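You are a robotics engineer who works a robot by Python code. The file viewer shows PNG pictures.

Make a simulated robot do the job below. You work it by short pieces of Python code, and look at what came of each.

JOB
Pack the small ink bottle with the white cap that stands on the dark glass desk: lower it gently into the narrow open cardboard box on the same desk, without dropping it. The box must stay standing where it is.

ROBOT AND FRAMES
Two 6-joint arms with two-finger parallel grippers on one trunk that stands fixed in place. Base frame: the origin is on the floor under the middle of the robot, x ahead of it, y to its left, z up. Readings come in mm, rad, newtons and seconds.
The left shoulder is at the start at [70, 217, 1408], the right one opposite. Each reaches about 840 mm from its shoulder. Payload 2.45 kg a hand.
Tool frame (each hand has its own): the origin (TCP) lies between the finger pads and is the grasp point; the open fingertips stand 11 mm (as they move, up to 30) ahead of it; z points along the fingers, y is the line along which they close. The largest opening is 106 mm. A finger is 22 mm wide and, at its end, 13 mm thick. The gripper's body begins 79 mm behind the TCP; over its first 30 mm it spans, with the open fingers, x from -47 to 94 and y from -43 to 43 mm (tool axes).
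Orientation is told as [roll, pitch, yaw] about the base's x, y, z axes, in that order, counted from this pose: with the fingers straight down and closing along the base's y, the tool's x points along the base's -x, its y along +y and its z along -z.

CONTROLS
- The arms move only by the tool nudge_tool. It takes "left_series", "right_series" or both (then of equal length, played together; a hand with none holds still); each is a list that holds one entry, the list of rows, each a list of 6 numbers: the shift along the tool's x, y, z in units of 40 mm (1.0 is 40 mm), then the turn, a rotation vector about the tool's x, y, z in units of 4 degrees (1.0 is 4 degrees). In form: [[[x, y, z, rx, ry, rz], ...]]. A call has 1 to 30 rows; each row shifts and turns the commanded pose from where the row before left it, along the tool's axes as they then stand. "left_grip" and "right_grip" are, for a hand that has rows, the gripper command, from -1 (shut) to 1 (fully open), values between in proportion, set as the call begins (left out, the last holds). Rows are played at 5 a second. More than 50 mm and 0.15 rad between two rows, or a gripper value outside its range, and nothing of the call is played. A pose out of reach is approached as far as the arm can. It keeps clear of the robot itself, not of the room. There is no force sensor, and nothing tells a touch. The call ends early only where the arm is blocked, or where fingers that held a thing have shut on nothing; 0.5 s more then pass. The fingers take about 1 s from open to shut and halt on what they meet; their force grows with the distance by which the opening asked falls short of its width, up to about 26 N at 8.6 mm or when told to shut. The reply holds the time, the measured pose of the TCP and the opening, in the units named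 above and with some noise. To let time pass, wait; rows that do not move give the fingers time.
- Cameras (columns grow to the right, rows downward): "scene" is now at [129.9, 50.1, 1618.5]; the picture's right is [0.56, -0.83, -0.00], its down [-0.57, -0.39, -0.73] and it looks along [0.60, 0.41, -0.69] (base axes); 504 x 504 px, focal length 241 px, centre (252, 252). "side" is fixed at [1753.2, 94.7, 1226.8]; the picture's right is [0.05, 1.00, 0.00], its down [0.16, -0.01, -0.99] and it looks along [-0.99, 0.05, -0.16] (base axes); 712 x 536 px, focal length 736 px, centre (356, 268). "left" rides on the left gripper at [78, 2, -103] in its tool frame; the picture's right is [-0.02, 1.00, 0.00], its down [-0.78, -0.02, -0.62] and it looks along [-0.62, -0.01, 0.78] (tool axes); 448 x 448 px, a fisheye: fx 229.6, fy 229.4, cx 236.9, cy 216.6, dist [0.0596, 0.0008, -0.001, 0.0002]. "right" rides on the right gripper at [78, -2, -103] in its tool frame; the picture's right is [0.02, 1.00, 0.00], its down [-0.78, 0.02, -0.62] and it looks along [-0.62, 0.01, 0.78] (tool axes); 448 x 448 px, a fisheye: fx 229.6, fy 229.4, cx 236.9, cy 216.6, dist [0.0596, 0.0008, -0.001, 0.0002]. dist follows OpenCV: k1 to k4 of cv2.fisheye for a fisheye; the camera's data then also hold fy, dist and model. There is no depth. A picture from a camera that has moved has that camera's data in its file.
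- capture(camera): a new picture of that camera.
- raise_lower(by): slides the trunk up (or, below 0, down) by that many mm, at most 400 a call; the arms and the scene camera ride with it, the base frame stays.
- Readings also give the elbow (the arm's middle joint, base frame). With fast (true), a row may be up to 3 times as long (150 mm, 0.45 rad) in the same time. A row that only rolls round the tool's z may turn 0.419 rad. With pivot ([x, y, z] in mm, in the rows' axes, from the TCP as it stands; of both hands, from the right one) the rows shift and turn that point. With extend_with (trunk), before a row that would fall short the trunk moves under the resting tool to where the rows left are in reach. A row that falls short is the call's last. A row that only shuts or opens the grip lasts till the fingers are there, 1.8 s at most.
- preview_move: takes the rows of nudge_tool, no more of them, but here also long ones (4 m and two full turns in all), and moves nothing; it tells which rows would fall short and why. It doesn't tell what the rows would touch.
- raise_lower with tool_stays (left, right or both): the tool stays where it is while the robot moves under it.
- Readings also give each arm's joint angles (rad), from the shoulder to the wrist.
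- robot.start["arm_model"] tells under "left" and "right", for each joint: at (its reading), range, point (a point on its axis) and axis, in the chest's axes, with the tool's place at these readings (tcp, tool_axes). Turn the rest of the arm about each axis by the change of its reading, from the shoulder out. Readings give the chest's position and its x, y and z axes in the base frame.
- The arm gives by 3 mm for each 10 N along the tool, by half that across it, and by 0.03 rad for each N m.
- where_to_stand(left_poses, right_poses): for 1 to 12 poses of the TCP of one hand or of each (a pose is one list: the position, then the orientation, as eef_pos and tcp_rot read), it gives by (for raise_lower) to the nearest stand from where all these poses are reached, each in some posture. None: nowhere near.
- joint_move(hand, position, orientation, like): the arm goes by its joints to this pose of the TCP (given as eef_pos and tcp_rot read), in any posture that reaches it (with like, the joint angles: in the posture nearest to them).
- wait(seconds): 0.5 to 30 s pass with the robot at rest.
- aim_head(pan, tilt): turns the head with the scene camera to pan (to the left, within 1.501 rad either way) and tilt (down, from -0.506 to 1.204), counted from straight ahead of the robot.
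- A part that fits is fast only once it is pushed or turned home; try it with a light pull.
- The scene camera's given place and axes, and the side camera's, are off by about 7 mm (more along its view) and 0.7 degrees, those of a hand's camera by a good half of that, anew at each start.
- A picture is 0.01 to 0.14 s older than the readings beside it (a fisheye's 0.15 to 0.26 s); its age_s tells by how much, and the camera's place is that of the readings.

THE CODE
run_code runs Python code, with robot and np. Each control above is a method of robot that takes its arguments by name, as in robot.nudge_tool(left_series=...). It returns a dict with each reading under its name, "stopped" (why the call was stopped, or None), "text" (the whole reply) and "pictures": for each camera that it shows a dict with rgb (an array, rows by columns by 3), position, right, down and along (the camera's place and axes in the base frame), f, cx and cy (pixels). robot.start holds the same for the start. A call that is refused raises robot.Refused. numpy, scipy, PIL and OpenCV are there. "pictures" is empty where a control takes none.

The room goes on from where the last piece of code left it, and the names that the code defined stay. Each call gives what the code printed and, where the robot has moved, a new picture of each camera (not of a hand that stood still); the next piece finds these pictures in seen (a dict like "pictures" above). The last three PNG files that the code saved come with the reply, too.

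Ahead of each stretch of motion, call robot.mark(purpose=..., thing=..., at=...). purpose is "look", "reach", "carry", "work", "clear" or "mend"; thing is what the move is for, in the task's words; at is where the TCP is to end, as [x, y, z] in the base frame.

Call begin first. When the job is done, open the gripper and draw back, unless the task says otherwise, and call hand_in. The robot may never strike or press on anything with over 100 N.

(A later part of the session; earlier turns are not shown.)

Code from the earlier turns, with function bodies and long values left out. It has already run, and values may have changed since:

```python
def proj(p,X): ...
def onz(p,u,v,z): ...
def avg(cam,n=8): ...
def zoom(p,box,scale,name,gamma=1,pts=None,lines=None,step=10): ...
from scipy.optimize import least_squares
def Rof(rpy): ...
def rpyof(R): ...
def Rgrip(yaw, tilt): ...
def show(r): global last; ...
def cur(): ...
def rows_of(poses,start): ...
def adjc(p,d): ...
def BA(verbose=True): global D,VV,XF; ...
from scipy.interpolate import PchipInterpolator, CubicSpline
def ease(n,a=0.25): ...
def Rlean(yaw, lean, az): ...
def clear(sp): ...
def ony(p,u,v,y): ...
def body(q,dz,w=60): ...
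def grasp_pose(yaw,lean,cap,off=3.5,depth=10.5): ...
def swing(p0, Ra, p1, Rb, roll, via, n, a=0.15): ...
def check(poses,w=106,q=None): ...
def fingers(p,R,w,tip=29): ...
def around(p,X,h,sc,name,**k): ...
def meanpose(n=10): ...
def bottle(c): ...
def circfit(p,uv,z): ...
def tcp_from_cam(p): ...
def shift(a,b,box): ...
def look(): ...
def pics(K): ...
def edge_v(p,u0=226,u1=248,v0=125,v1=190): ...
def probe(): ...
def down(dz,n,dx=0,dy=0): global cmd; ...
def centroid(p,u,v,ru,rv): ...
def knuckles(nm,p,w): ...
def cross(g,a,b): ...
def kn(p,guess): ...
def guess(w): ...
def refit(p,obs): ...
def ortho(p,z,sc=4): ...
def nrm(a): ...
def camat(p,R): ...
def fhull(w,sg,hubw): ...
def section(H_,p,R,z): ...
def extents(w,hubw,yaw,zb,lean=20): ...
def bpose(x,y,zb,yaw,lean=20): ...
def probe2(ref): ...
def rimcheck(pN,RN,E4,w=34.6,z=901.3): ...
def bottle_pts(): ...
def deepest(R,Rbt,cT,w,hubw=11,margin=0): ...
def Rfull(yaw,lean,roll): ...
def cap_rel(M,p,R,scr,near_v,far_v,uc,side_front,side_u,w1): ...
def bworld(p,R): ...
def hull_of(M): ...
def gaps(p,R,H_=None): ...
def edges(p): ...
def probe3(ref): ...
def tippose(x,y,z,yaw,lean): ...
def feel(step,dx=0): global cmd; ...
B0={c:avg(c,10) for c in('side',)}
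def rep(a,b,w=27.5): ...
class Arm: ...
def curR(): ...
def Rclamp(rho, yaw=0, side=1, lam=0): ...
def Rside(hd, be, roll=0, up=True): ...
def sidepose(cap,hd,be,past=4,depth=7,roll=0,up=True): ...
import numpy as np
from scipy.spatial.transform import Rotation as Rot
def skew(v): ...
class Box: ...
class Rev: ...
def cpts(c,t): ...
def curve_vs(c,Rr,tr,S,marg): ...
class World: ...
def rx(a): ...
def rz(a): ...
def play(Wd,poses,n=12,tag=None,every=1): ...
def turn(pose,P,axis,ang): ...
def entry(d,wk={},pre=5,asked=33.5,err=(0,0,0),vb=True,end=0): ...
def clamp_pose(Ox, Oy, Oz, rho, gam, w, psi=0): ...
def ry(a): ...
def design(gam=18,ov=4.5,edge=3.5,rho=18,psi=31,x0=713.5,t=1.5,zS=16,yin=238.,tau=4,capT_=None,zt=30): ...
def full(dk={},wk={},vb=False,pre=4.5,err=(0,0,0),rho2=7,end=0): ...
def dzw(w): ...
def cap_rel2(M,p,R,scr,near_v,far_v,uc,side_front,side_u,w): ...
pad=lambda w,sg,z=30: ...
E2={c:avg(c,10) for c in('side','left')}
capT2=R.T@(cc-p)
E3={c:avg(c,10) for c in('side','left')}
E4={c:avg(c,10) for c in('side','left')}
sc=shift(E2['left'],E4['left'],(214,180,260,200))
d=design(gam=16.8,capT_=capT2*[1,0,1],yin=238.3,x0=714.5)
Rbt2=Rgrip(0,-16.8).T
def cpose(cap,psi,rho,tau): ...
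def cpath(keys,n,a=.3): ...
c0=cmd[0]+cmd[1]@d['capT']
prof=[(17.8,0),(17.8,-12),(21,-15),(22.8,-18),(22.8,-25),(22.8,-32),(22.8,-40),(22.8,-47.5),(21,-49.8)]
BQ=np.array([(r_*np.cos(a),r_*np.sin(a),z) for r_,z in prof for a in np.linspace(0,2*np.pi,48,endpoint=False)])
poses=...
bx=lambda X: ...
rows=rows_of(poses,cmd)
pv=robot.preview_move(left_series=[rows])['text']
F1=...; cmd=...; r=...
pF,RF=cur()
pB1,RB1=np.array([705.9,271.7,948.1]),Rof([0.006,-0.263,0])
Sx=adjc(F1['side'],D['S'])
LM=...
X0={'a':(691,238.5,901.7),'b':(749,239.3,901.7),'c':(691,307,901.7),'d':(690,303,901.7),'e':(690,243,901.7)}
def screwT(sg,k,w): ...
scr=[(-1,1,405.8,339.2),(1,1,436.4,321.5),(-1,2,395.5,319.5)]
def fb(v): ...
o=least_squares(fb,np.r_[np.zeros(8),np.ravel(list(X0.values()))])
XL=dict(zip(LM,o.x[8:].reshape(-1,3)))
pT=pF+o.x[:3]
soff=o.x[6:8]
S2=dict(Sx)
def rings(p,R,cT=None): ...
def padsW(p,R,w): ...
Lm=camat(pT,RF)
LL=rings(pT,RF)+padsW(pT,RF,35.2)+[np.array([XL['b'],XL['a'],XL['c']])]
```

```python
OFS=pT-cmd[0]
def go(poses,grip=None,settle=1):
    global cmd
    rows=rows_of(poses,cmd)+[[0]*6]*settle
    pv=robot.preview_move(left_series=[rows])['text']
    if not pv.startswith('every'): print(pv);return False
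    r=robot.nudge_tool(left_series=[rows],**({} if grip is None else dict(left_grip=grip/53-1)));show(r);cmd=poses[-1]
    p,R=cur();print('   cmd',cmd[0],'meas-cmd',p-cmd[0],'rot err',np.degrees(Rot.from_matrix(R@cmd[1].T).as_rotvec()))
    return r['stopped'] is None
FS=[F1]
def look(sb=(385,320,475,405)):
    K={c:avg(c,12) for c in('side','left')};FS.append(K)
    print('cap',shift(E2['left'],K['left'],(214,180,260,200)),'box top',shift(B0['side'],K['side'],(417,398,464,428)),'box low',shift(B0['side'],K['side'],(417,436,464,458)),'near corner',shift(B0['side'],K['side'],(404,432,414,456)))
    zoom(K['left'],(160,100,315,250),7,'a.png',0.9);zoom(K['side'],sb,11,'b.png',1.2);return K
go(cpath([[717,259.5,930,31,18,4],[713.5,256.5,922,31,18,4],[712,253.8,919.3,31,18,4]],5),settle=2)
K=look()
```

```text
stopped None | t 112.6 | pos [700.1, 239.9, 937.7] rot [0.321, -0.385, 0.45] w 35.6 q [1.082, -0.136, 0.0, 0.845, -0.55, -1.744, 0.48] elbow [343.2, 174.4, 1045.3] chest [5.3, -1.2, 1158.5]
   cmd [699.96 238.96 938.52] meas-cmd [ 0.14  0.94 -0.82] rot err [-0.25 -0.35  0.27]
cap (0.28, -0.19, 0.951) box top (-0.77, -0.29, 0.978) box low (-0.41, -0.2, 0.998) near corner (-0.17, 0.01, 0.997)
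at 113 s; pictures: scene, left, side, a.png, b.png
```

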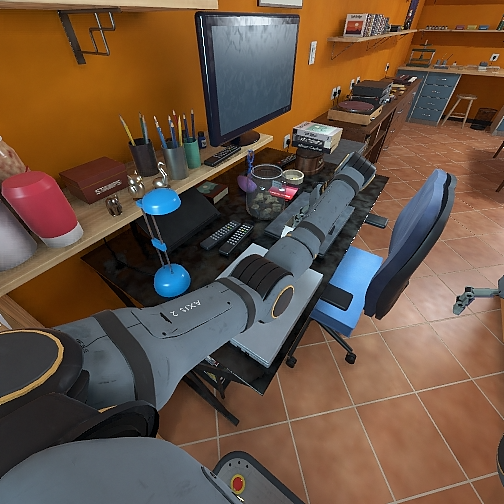

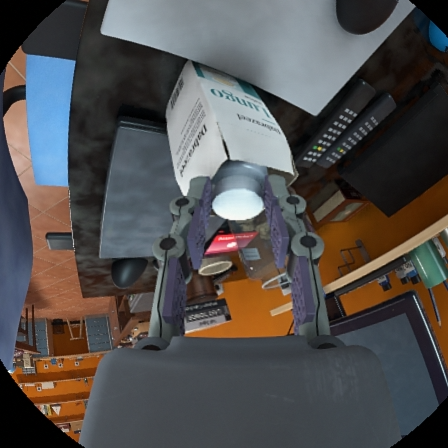

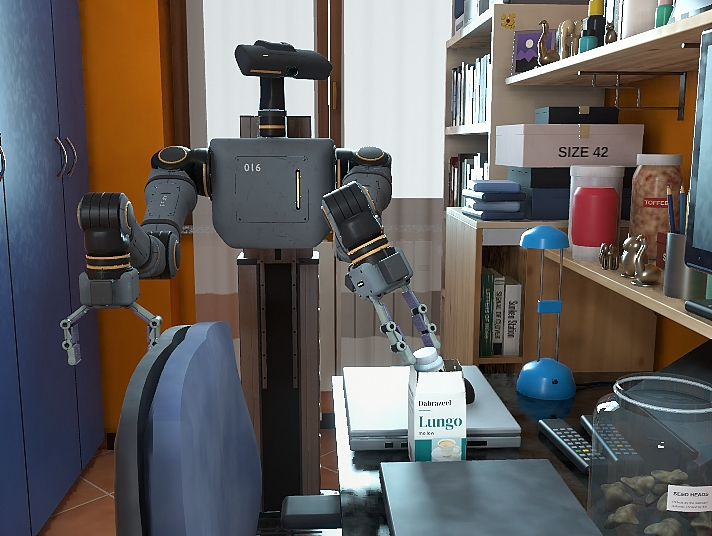

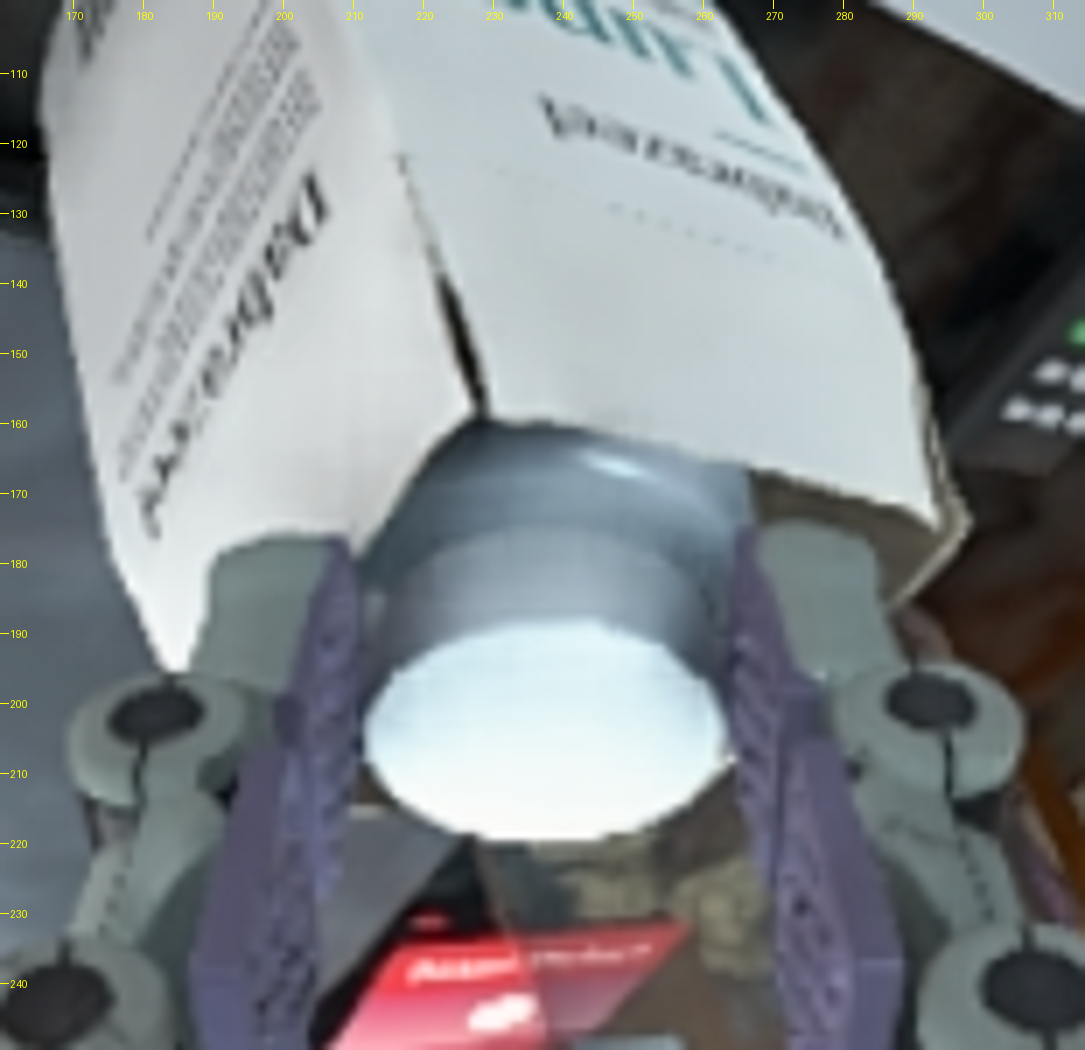

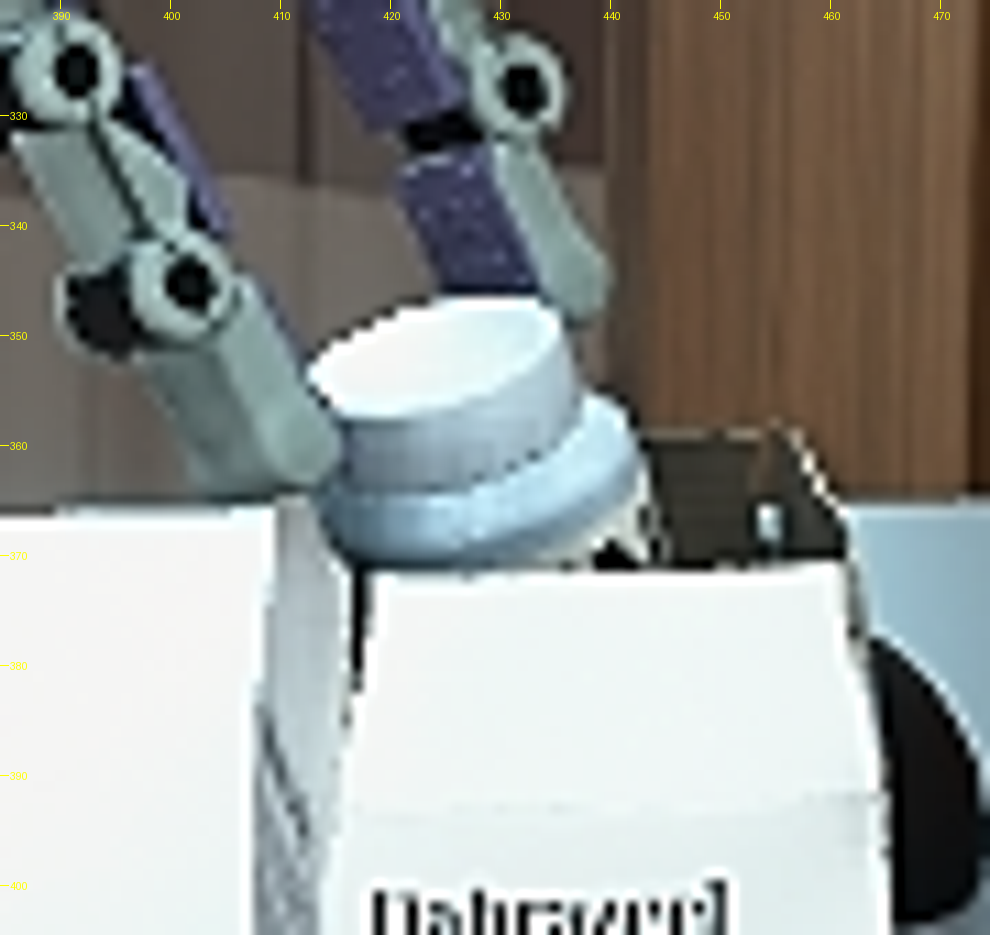

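```python
def handpos(K,scr,w,R,p0):
    f=lambda v:np.r_[np.ravel([proj(S2,v+R@screwT(sg,k,w))[0]-[u,v_] for sg,k,u,v_ in scr]),(v[0]-p0[0])*.5]
    o=least_squares(f,p0);return o.x
def autoscr(K,p0,R,w,which=((-1,1),(1,1),(-1,2),(1,2))):
    out=[]
    for sg,k in which:
        u,v=proj(S2,p0+R@screwT(sg,k,w))[0];g=K['side']['rgb'].astype(float).mean(2)
        from scipy.ndimage import gaussian_filter
        G=gaussian_filter(g,1.2)-gaussian_filter(g,2.8);ui,vi=int(round(u)),int(round(v));sub=G[vi-3:vi+4,ui-3:ui+4];j,i=np.unravel_index(sub.argmin(),sub.shape);ui+=i-3;vi+=j-3
        du=.5*(G[vi,ui-1]-G[vi,ui+1])/(G[vi,ui-1]-2*G[vi,ui]+G[vi,ui+1]);dv=.5*(G[vi-1,ui]-G[vi+1,ui])/(G[vi-1,ui]-2*G[vi,ui]+G[vi+1,ui])
        out.append((sg,k,ui+du,vi+dv))
    return out
def where(K,w=None,which=((-1,1),(1,1),(-1,2),(1,2))):
    p,R=cur();w=last['left_gripper_width']-.4 if w is None else w;p0=p+[1.5,-1,1.2]
    s=autoscr(K,p0,R,w,which);pt=handpos(K,s,w,R,p0)
    res=np.array([proj(S2,pt+R@screwT(sg,k,w))[0]-[u,v_] for sg,k,u,v_ in s])
    print('true tcp',pt,'minus cmd+OFS',pt-cmd[0]-OFS,'corner',pt+R@[11,-w/2,30.3],'res',np.abs(res).max().round(2));return pt
where(K)
s=autoscr(F1,pT,RF,35.2);print(handpos(F1,s,35.2,RF,pT))
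robot.mark(purpose='work',thing='narrow open cardboard box',at=[709,244,932])
go(cpath([[712,253.8,919.3,31,18,4],[712,254.3,912.3,31,18,4]],4),settle=2)
K=look();where(K)
```

```text
true tcp [701.58 238.9  938.43] minus cmd+OFS [-1.04  0.21 -0.28] corner [707.11 233.64 902.5 ] res 0.14
[707.59 244.31 949.16]
stopped None | t 114.0 | pos [700.5, 241.1, 933.6] rot [0.321, -0.391, 0.451] w 35.6 q [1.077, -0.134, 0.0, 0.841, -0.548, -1.731, 0.485] elbow [341.9, 178.0, 1043.6] chest [4.9, -0.1, 1156.2]
   cmd [699.96 239.46 931.52] meas-cmd [0.54 1.64 2.08] rot err [-0.1  -0.66  0.33]
cap (0.45, -1.41, 0.952) box top (-0.06, 0.09, 0.997) box low (-0.25, 0.08, 0.999) near corner (-0.14, 0.02, 0.997)
true tcp [702.   239.94 934.51] minus cmd+OFS [-0.62  0.75  2.81] corner [707.72 234.78 898.6 ] res 0.12
at 114 s; pictures: scene, left, side, a.png, b.png
```

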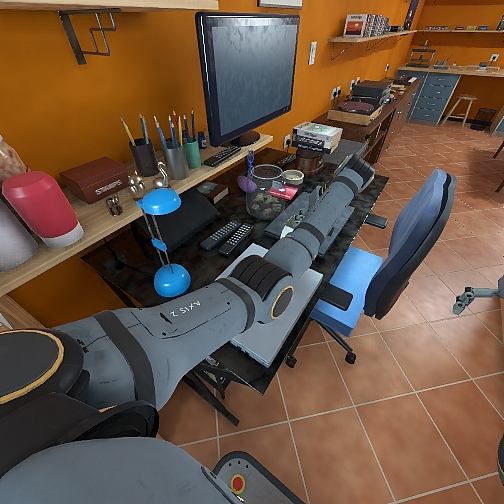

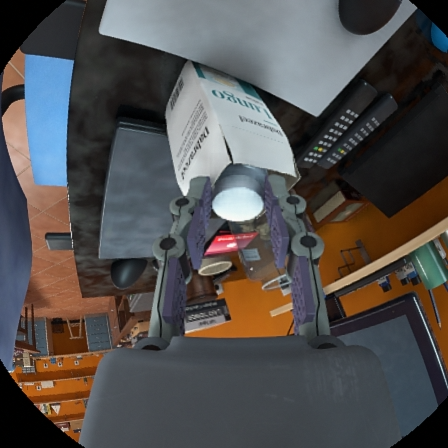

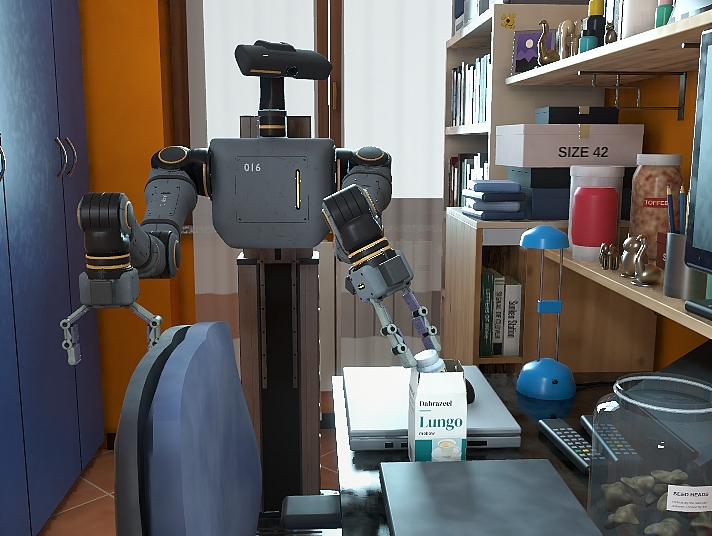

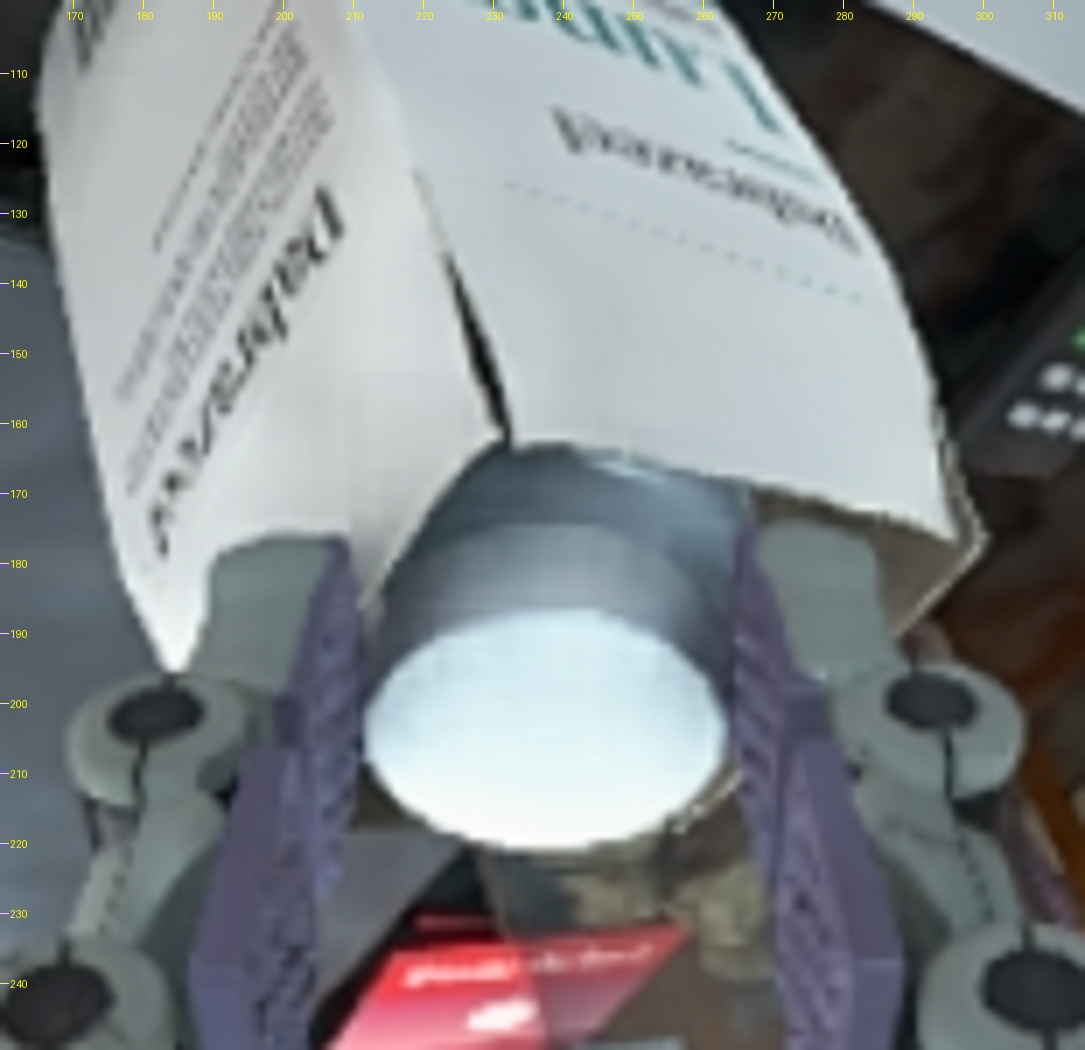

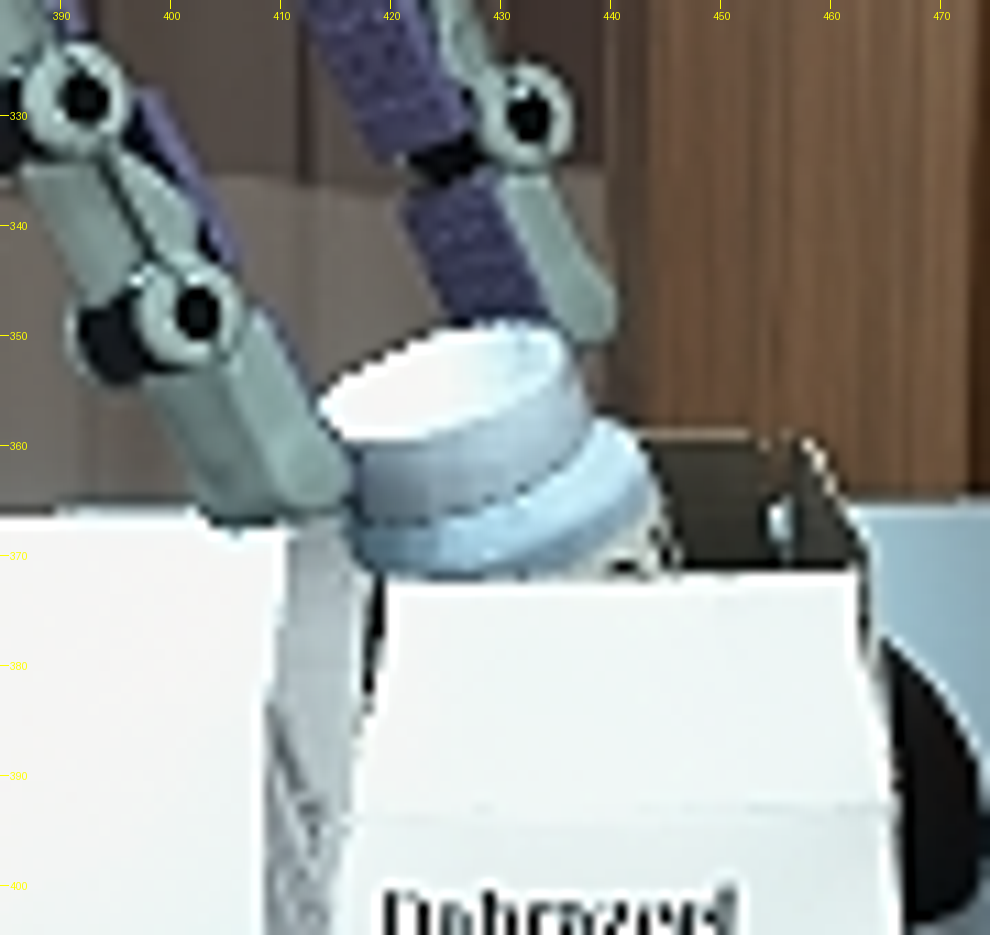

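```python
cmdH=cmd;PW=cmdH[0]+cmdH[1]@[3.5,-17.6,30.3];AXT=(rx(18)@ry(4))[:,2]
def tw(a,dz,dy=0): 
    p,R=turn(cmdH,PW,AXT,-a);return p+[0,dy,-dz],R
go([tw(16*t,min(1,2*t)*1.2+1.0*t) for t in ease(6,.3)],settle=2)
K=look();where(K);knuckles('k',K['left'],36.)
```

```text
stopped None | t 115.7 | pos [704.4, 242.8, 933.5] rot [0.332, -0.306, 0.178] w 35.6 q [1.059, -0.101, 0.0, 0.892, -0.454, -1.723, 0.19] elbow [342.3, 188.7, 1039.5] chest [4.9, -1.0, 1157.6]
   cmd [703.87 242.68 930.08] meas-cmd [0.53 0.12 3.42] rot err [-0.09 -0.74  0.11]
cap (0.28, -2.82, 0.96) box top (-0.22, -0.08, 0.982) box low (-0.09, -0.05, 1.0) near corner (-0.05, 0.05, 0.998)
true tcp [705.87 242.75 934.61] minus cmd+OFS [-0.65  0.34  4.35] corner [706.94 236.07 898.51] res 0.14
k 36.0 [(-12.38, 12.68, 61.06), (-13.23, 13.51, 62.74)]
at 116 s; pictures: scene, left, side, a.png, b.png
```

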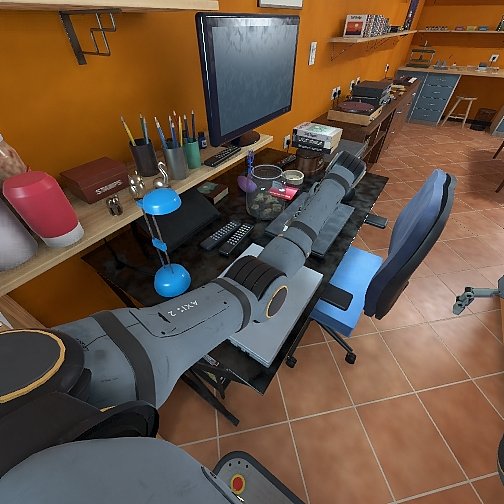

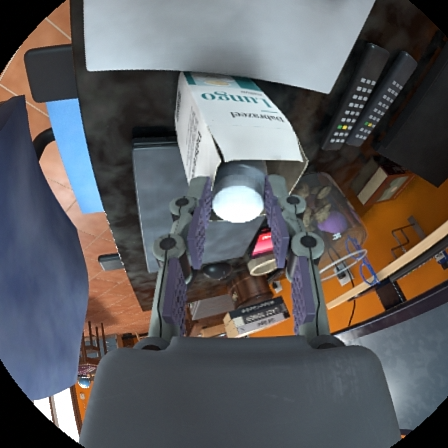

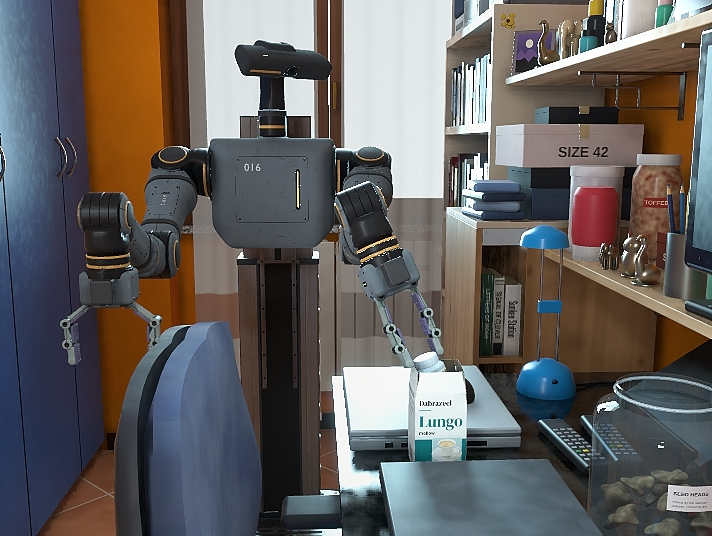

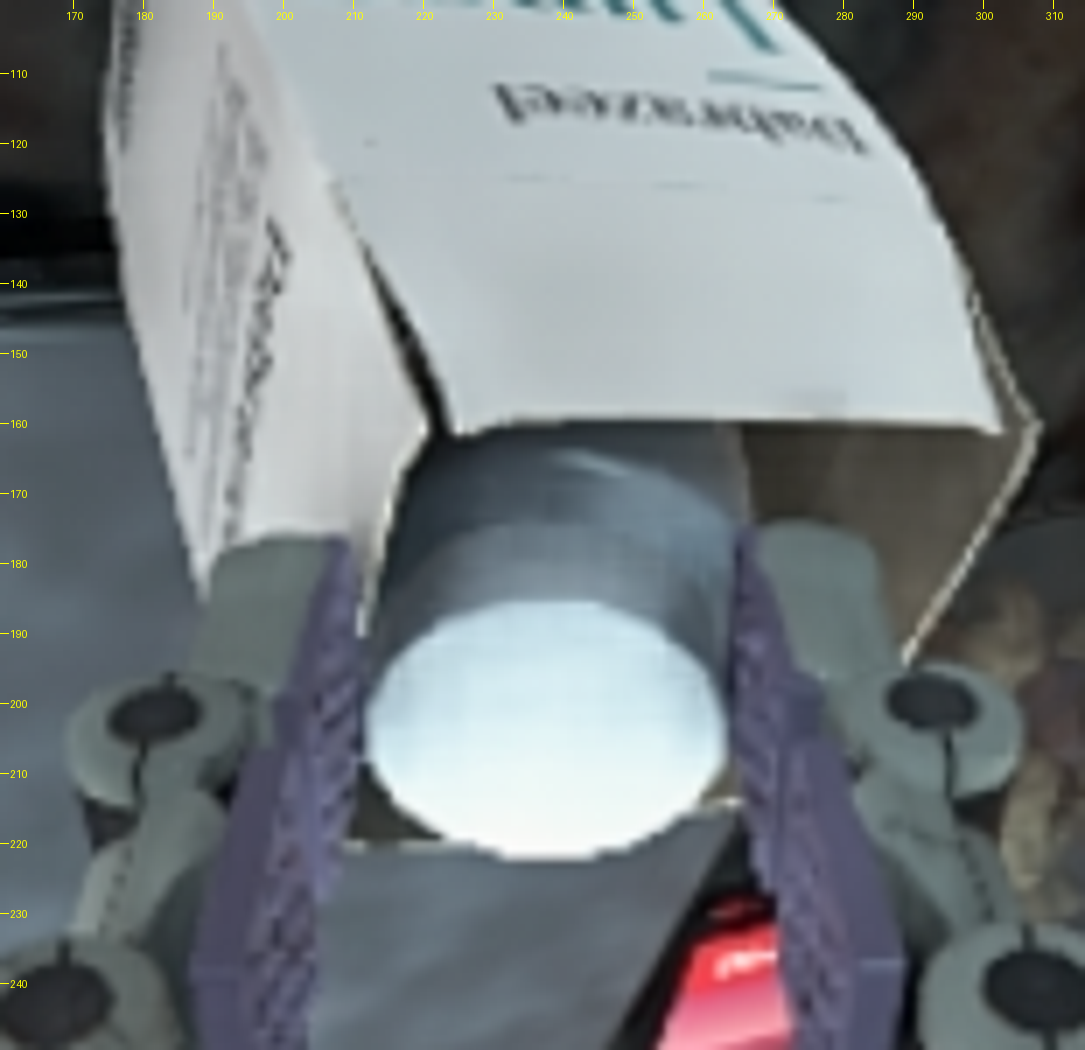

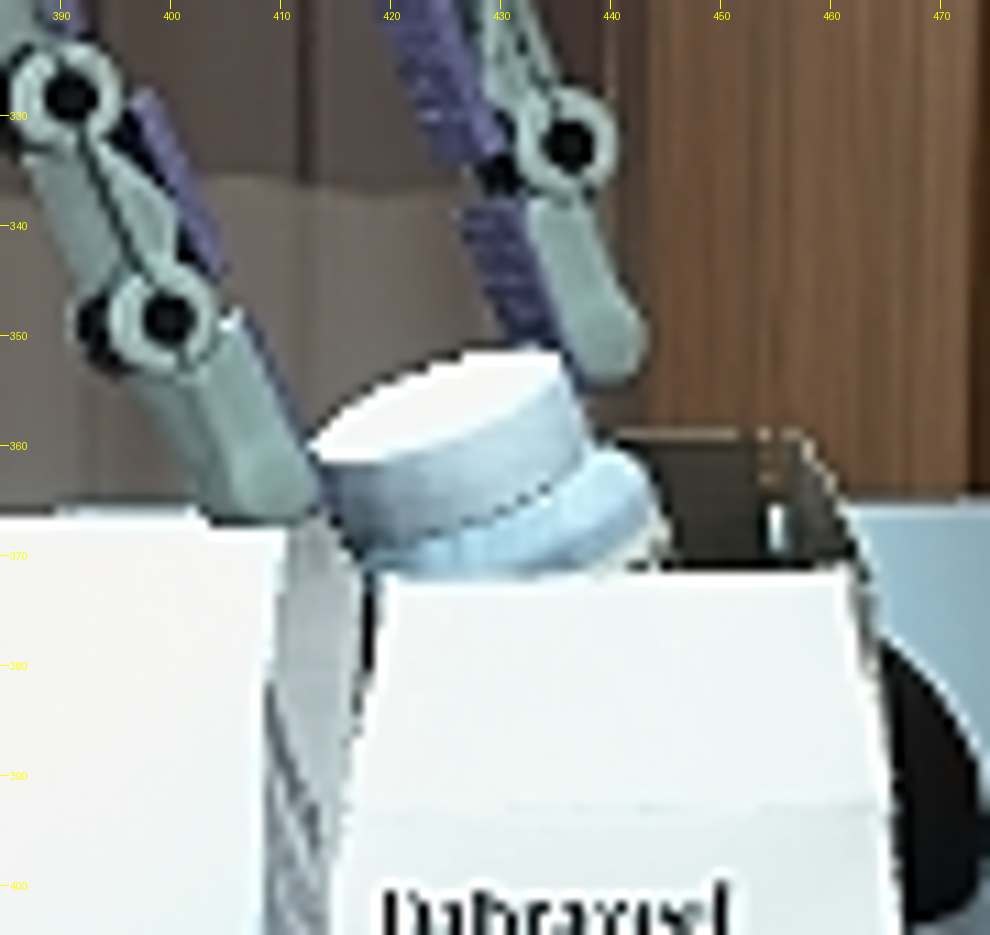

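```python
from scipy.ndimage import map_coordinates,gaussian_filter
def capfit(K,pt,R,v0,draw=True,use_side=True,prior=.05,w=None):
    Lm=camat(pt,R);Lm['rgb']=K['left']['rgb'];Sm=dict(S2);Sm['rgb']=K['side']['rgb'];t=np.linspace(0,2*np.pi,60,endpoint=False)
    def RB(v): return Rot.from_rotvec(np.radians([v[3],v[4],0])).as_matrix()@Rbt2
    def ring(v,r_=17.5,z=0,t=t): return pt+(v[:3]+np.c_[r_*np.cos(t),r_*np.sin(t),np.full(len(t),z)]@RB(v).T)@R.T
    v=np.array(v0,float);cams=[Lm,Sm] if use_side else [Lm]
    for rng in(3,2,1.5,1.2):
        ob=[]
        for c in cams:
            g=c['rgb'].astype(float).mean(2);uv=proj(c,ring(v));tg=np.roll(uv,-1,0)-np.roll(uv,1,0);n=np.c_[tg[:,1],-tg[:,0]];n/=np.linalg.norm(n,axis=1)[:,None];n*=np.sign(((uv-uv.mean(0))*n).sum(1))[:,None]
            s=np.arange(-rng,rng+.01,.1);f=lambda s:map_coordinates(g,[uv[:,1,None]+n[:,1,None]*s,uv[:,0,None]+n[:,0,None]*s],order=3)
            gr=f(s-.6)-f(s+.6);k=gr.argmax(1);ok=(gr.max(1)>10)&(k>0)&(k<len(s)-1);ob.append((c,uv+n*s[k][:,None],n,ok))
        def f(x):
            return np.r_[np.concatenate([((proj(c,ring(x))-e)*n).sum(1)[ok] for c,e,n,ok in ob]),prior*(x-v0)]
        o=least_squares(f,v,loss='soft_l1',f_scale=.3);v=o.x
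    w=last['left_gripper_width']-.4 if w is None else w
    Rb_=RB(v);ax=Rb_[:,2];e=np.array([0,1,0])-ax*ax[1];Ein=v[:3]+17.6*e/np.linalg.norm(e)
    print('capT',v,'n',[int(x[3].sum()) for x in ob],'inner top edge',Ein,'cap world',pt+R@v[:3],'tilt',np.degrees(-(R@ax)[:2]))
    if draw:
        tt=np.linspace(0,2*np.pi,49);LL=[ring(v,r_,z,tt) for r_,z in((17.5,0),(17.6,-12))]+padsW(pt,R,w)
        zoom(Lm,(175,130,305,240),8,'a.png',0.9,lines=LL)
        if use_side: zoom(Sm,(390,330,470,400),12,'b.png',1.2,lines=LL)
    return v
print('F1');v=capfit(F1,pT,RF,[*capT2,0,0],draw=False)
pt=where(K);vB=capfit(K,pt,cur()[1],[*capT2,0,-8])
```

```text
F1
capT [-9.52  0.12 26.   -0.22 -0.17] n [59, 57] inner top edge [-9.53 17.72 25.94] cap world [720.29 259.74 930.16] tilt [-3.71 17.77]
true tcp [705.87 242.75 934.61] minus cmd+OFS [-0.65  0.34  4.35] corner [706.94 236.07 898.51] res 0.14
capT [-8.73  0.2  25.47 -1.24 -7.97] n [60, 58] inner top edge [-8.79 17.8  25.1 ] cap world [719.68 253.86 914.34] tilt [ 4.02 20.63]
at 116 s; pictures: a.png, b.png
```

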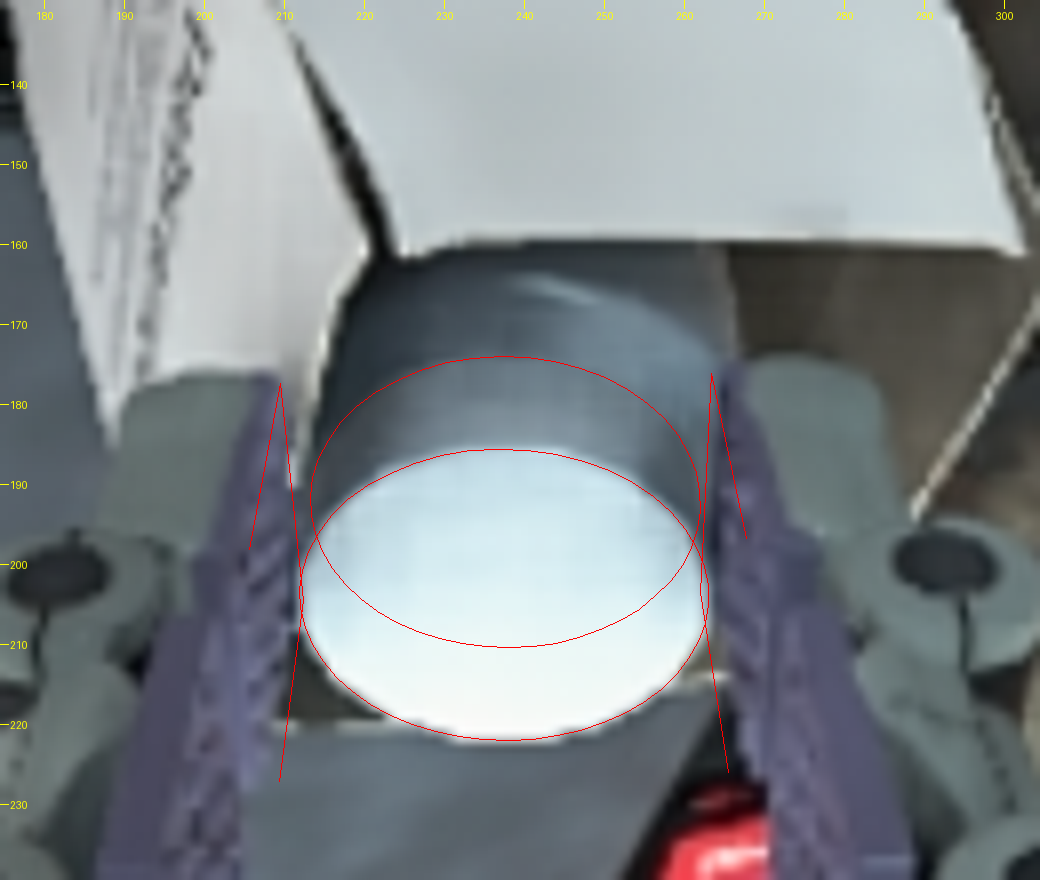

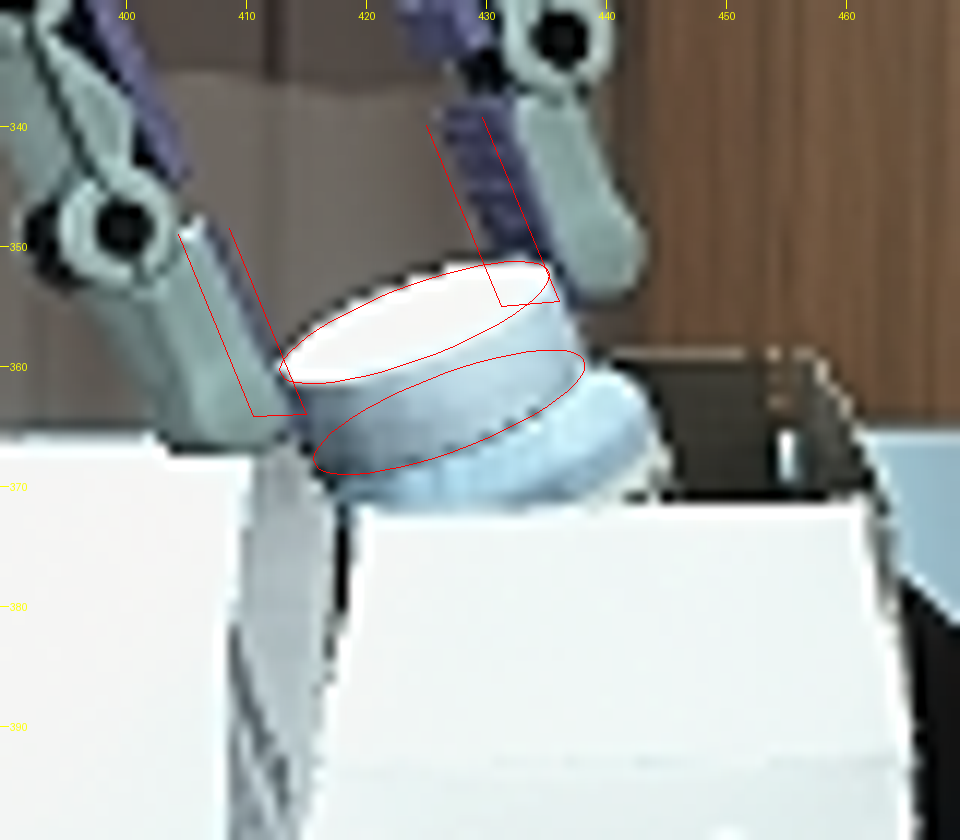

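```python
go([tw(16+16*t,2.2+1.5*t,0.3*t) for t in ease(6,.3)],settle=2)
K=look();pt=where(K);knuckles('k',K['left'],37.);vB=capfit(K,pt,cur()[1],vB)
```

```text
stopped None | t 117.4 | pos [709.8, 245.8, 931.6] rot [0.322, -0.211, -0.083] w 36.9 q [1.08, -0.066, 0.0, 0.866, -0.351, -1.712, -0.086] elbow [348.4, 194.6, 1043.4] chest [5.2, -1.0, 1157.6]
   cmd [708.54 245.07 928.91] meas-cmd [1.26 0.73 2.69] rot err [ 0.09 -0.24  0.21]
cap (1.39, -1.94, 0.972) box top (-3.56, 0.82, 0.942) box low (-2.58, 0.65, 0.987) near corner (2.64, -0.92, 0.851)
true tcp [711.24 245.25 933.37] minus cmd+OFS [0.05 0.45 4.27] corner [707.09 237.84 897.31] res 0.24
k 37.0 [(-12.5, 12.73, 62.23), (-13.28, 13.54, 63.82)]
capT [-9.57  0.96 25.62 -0.46 -7.86] n [59, 60] inner top edge [-9.59 18.56 25.49] cap world [726.33 253.04 911.9 ] tilt [ 4.02 18.07]
at 117 s; pictures: scene, left, side, a.png, b.png
```

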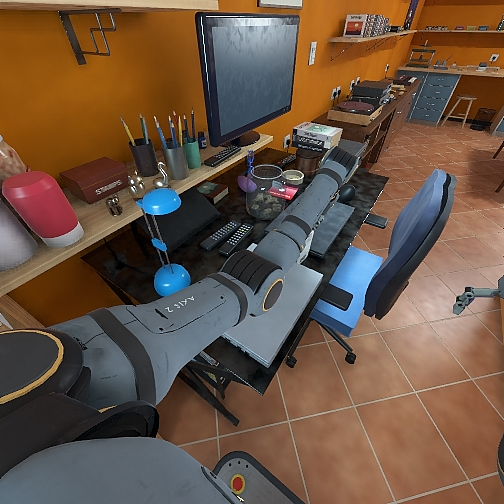

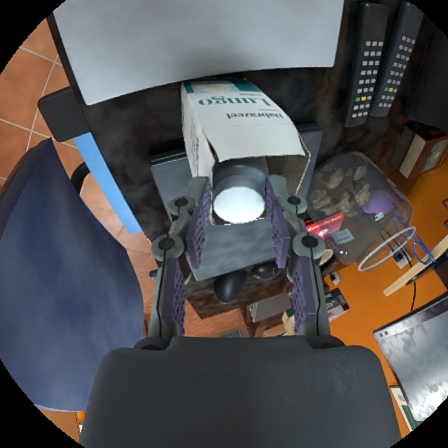

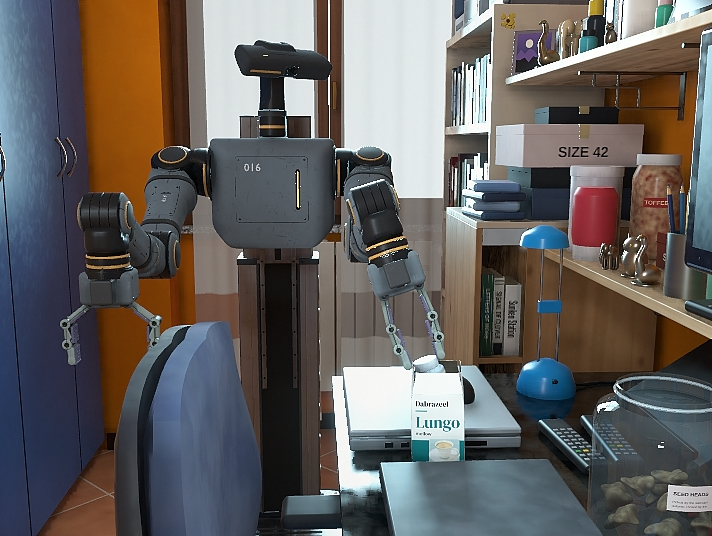

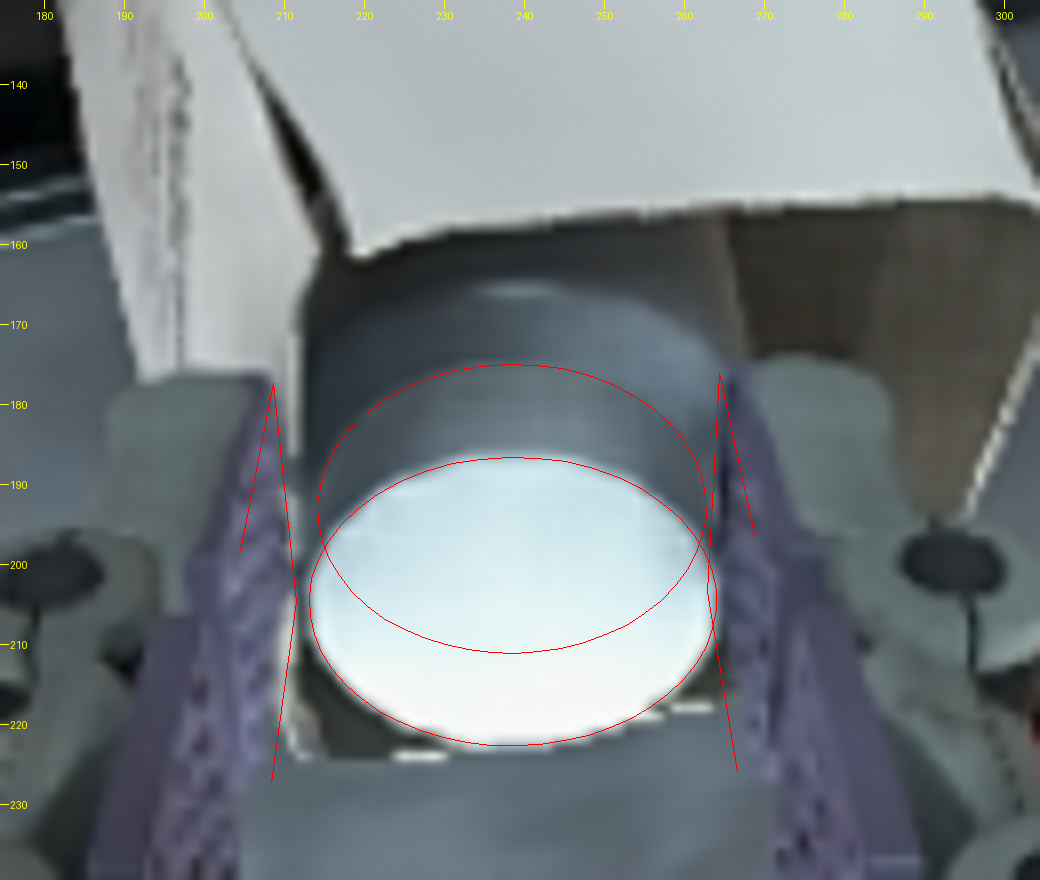

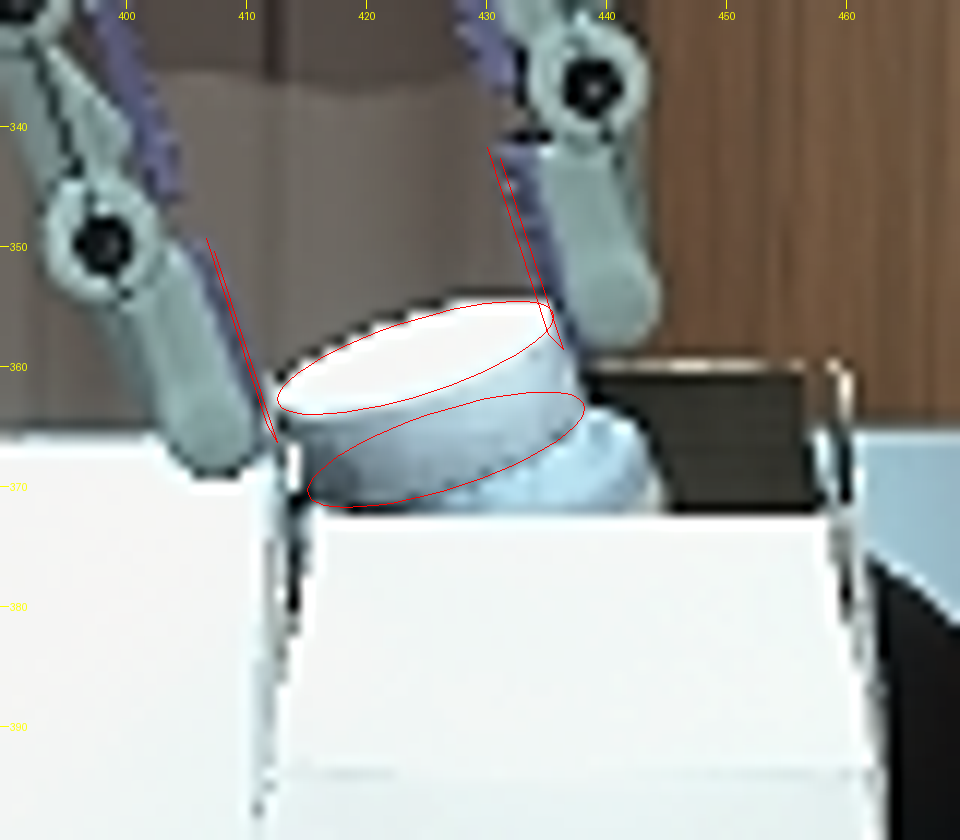

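```python
zoom(K['left'],(165,65,325,235),6,'a.png',0.9);zoom(K['side'],(385,330,480,470),8,'b.png',1.2)
```

```text
at 117 s; pictures: a.png, b.png
```

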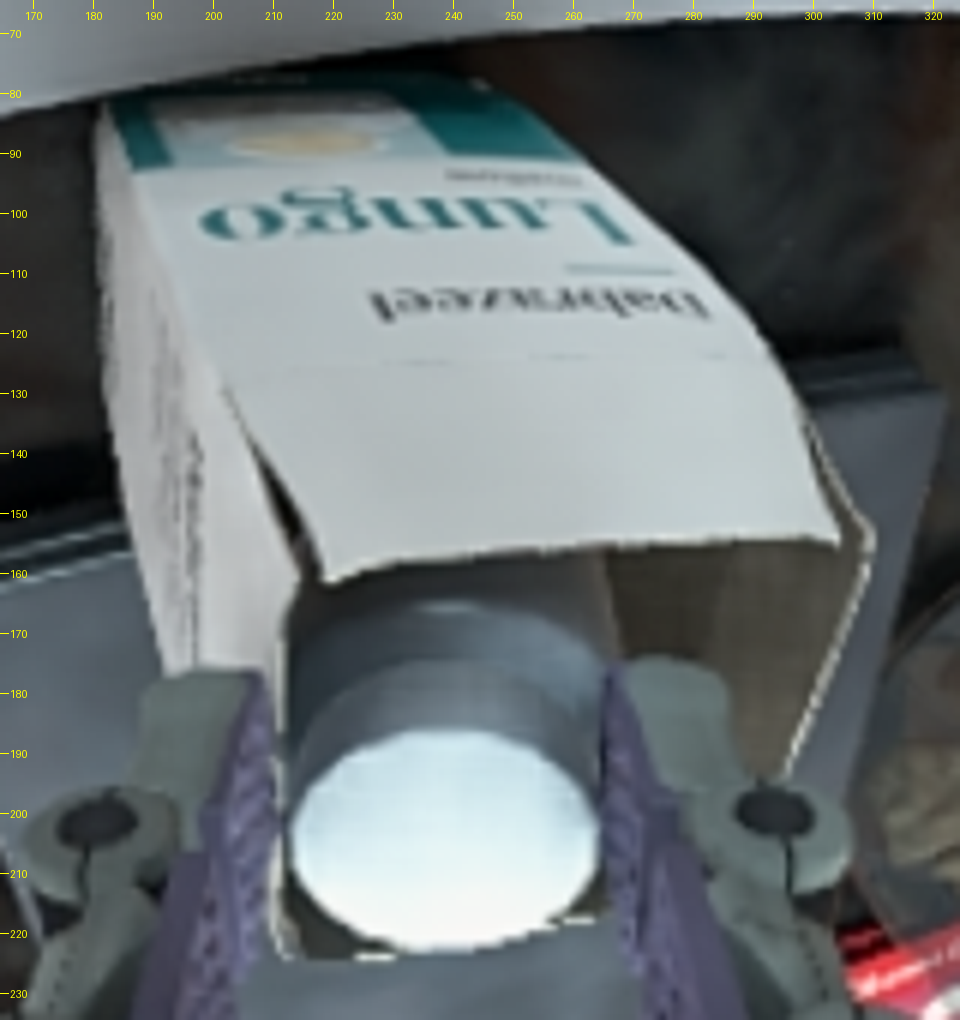

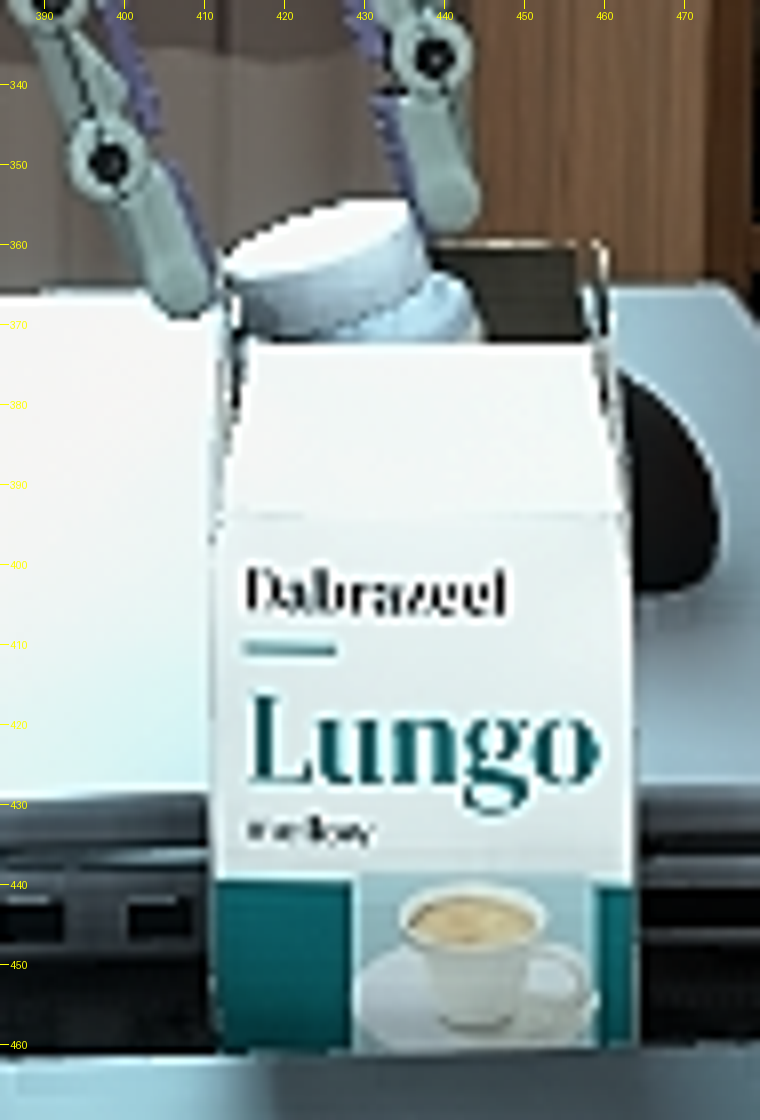

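```python
refL=camat(np.array([705.87,242.75,934.61]),Rof([0.332,-0.306,0.178]));refL['rgb']=FS[-2]['left']['rgb']
refS=dict(S2);refS['rgb']=B0['side']['rgb']
gy,gz=np.meshgrid(np.arange(240,305,1.),np.arange(790,868,1.))
NW=np.c_[np.full(gy.size,681.0),gy.ravel(),gz.ravel()];FW=np.c_[np.full(gy.size,755.0),gy.ravel(),gz.ravel()-8]
BC=np.array([718.,272,750])
def samp(c,X,sig):
    g=gaussian_filter(c['rgb'][...,0].astype(float),sig);uv=proj(c,X);return map_coordinates(g,[uv[:,1],uv[:,0]],order=1,mode='nearest'),uv
def bT(v,X): return (X-BC)@Rot.from_rotvec(np.radians(v[3:])).as_matrix().T+BC+v[:3]
def boxfit(K,pt,R,v0,hand=True):
    Lm=camat(pt,R);Lm['rgb']=K['left']['rgb'];Sm=dict(S2);Sm['rgb']=K['side']['rgb'];v=np.array(v0,float);nz=lambda a:(a-a.mean())/a.std()
    for sig in(2.5,1.5,.9):
        prs=[(nz(samp(r_,X,sig)[0]),gaussian_filter(c['rgb'][...,0].astype(float),sig),c,X) for r_,c,X in([(refL,Lm,NW)] if hand else [])+[(refS,Sm,FW)]]
        def f(x):
            out=[]
            for ref,g,c,X in prs:
                uv=proj(c,bT(x,X));out.append(nz(map_coordinates(g,[uv[:,1],uv[:,0]],order=1,mode='nearest'))-ref)
            ft=bT(x,BC+np.array([(a,b,0) for a in(-37,37) for b in(-37,37)]))
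            return np.r_[np.concatenate(out),10*(ft[:,2].min()-750)]
        o=least_squares(f,v,diff_step=None,x_scale=1,loss='soft_l1',f_scale=.5,jac='3-point');v=o.x
    print('box shift',v[:3],'rot',v[3:],'rms',o.fun.std().round(2));return v
vX=boxfit(K,pt,cur()[1],[4,0,0,0,0,-7])
Lm=camat(pt,cur()[1]);print({k:proj(Lm,bT(vX,x[None]))[0].round(1).tolist() for k,x in XL.items()})
```

```text
box shift [4.49 1.33 0.99] rot [ 1.02  0.5  -8.73] rms 0.13
{'a': [214.7, 160.0], 'b': [211.2, 221.9], 'c': [310.1, 153.5], 'd': [304.1, 152.9], 'e': [219.6, 158.0]}
at 117 s; pictures: none, as the robot has not moved
```

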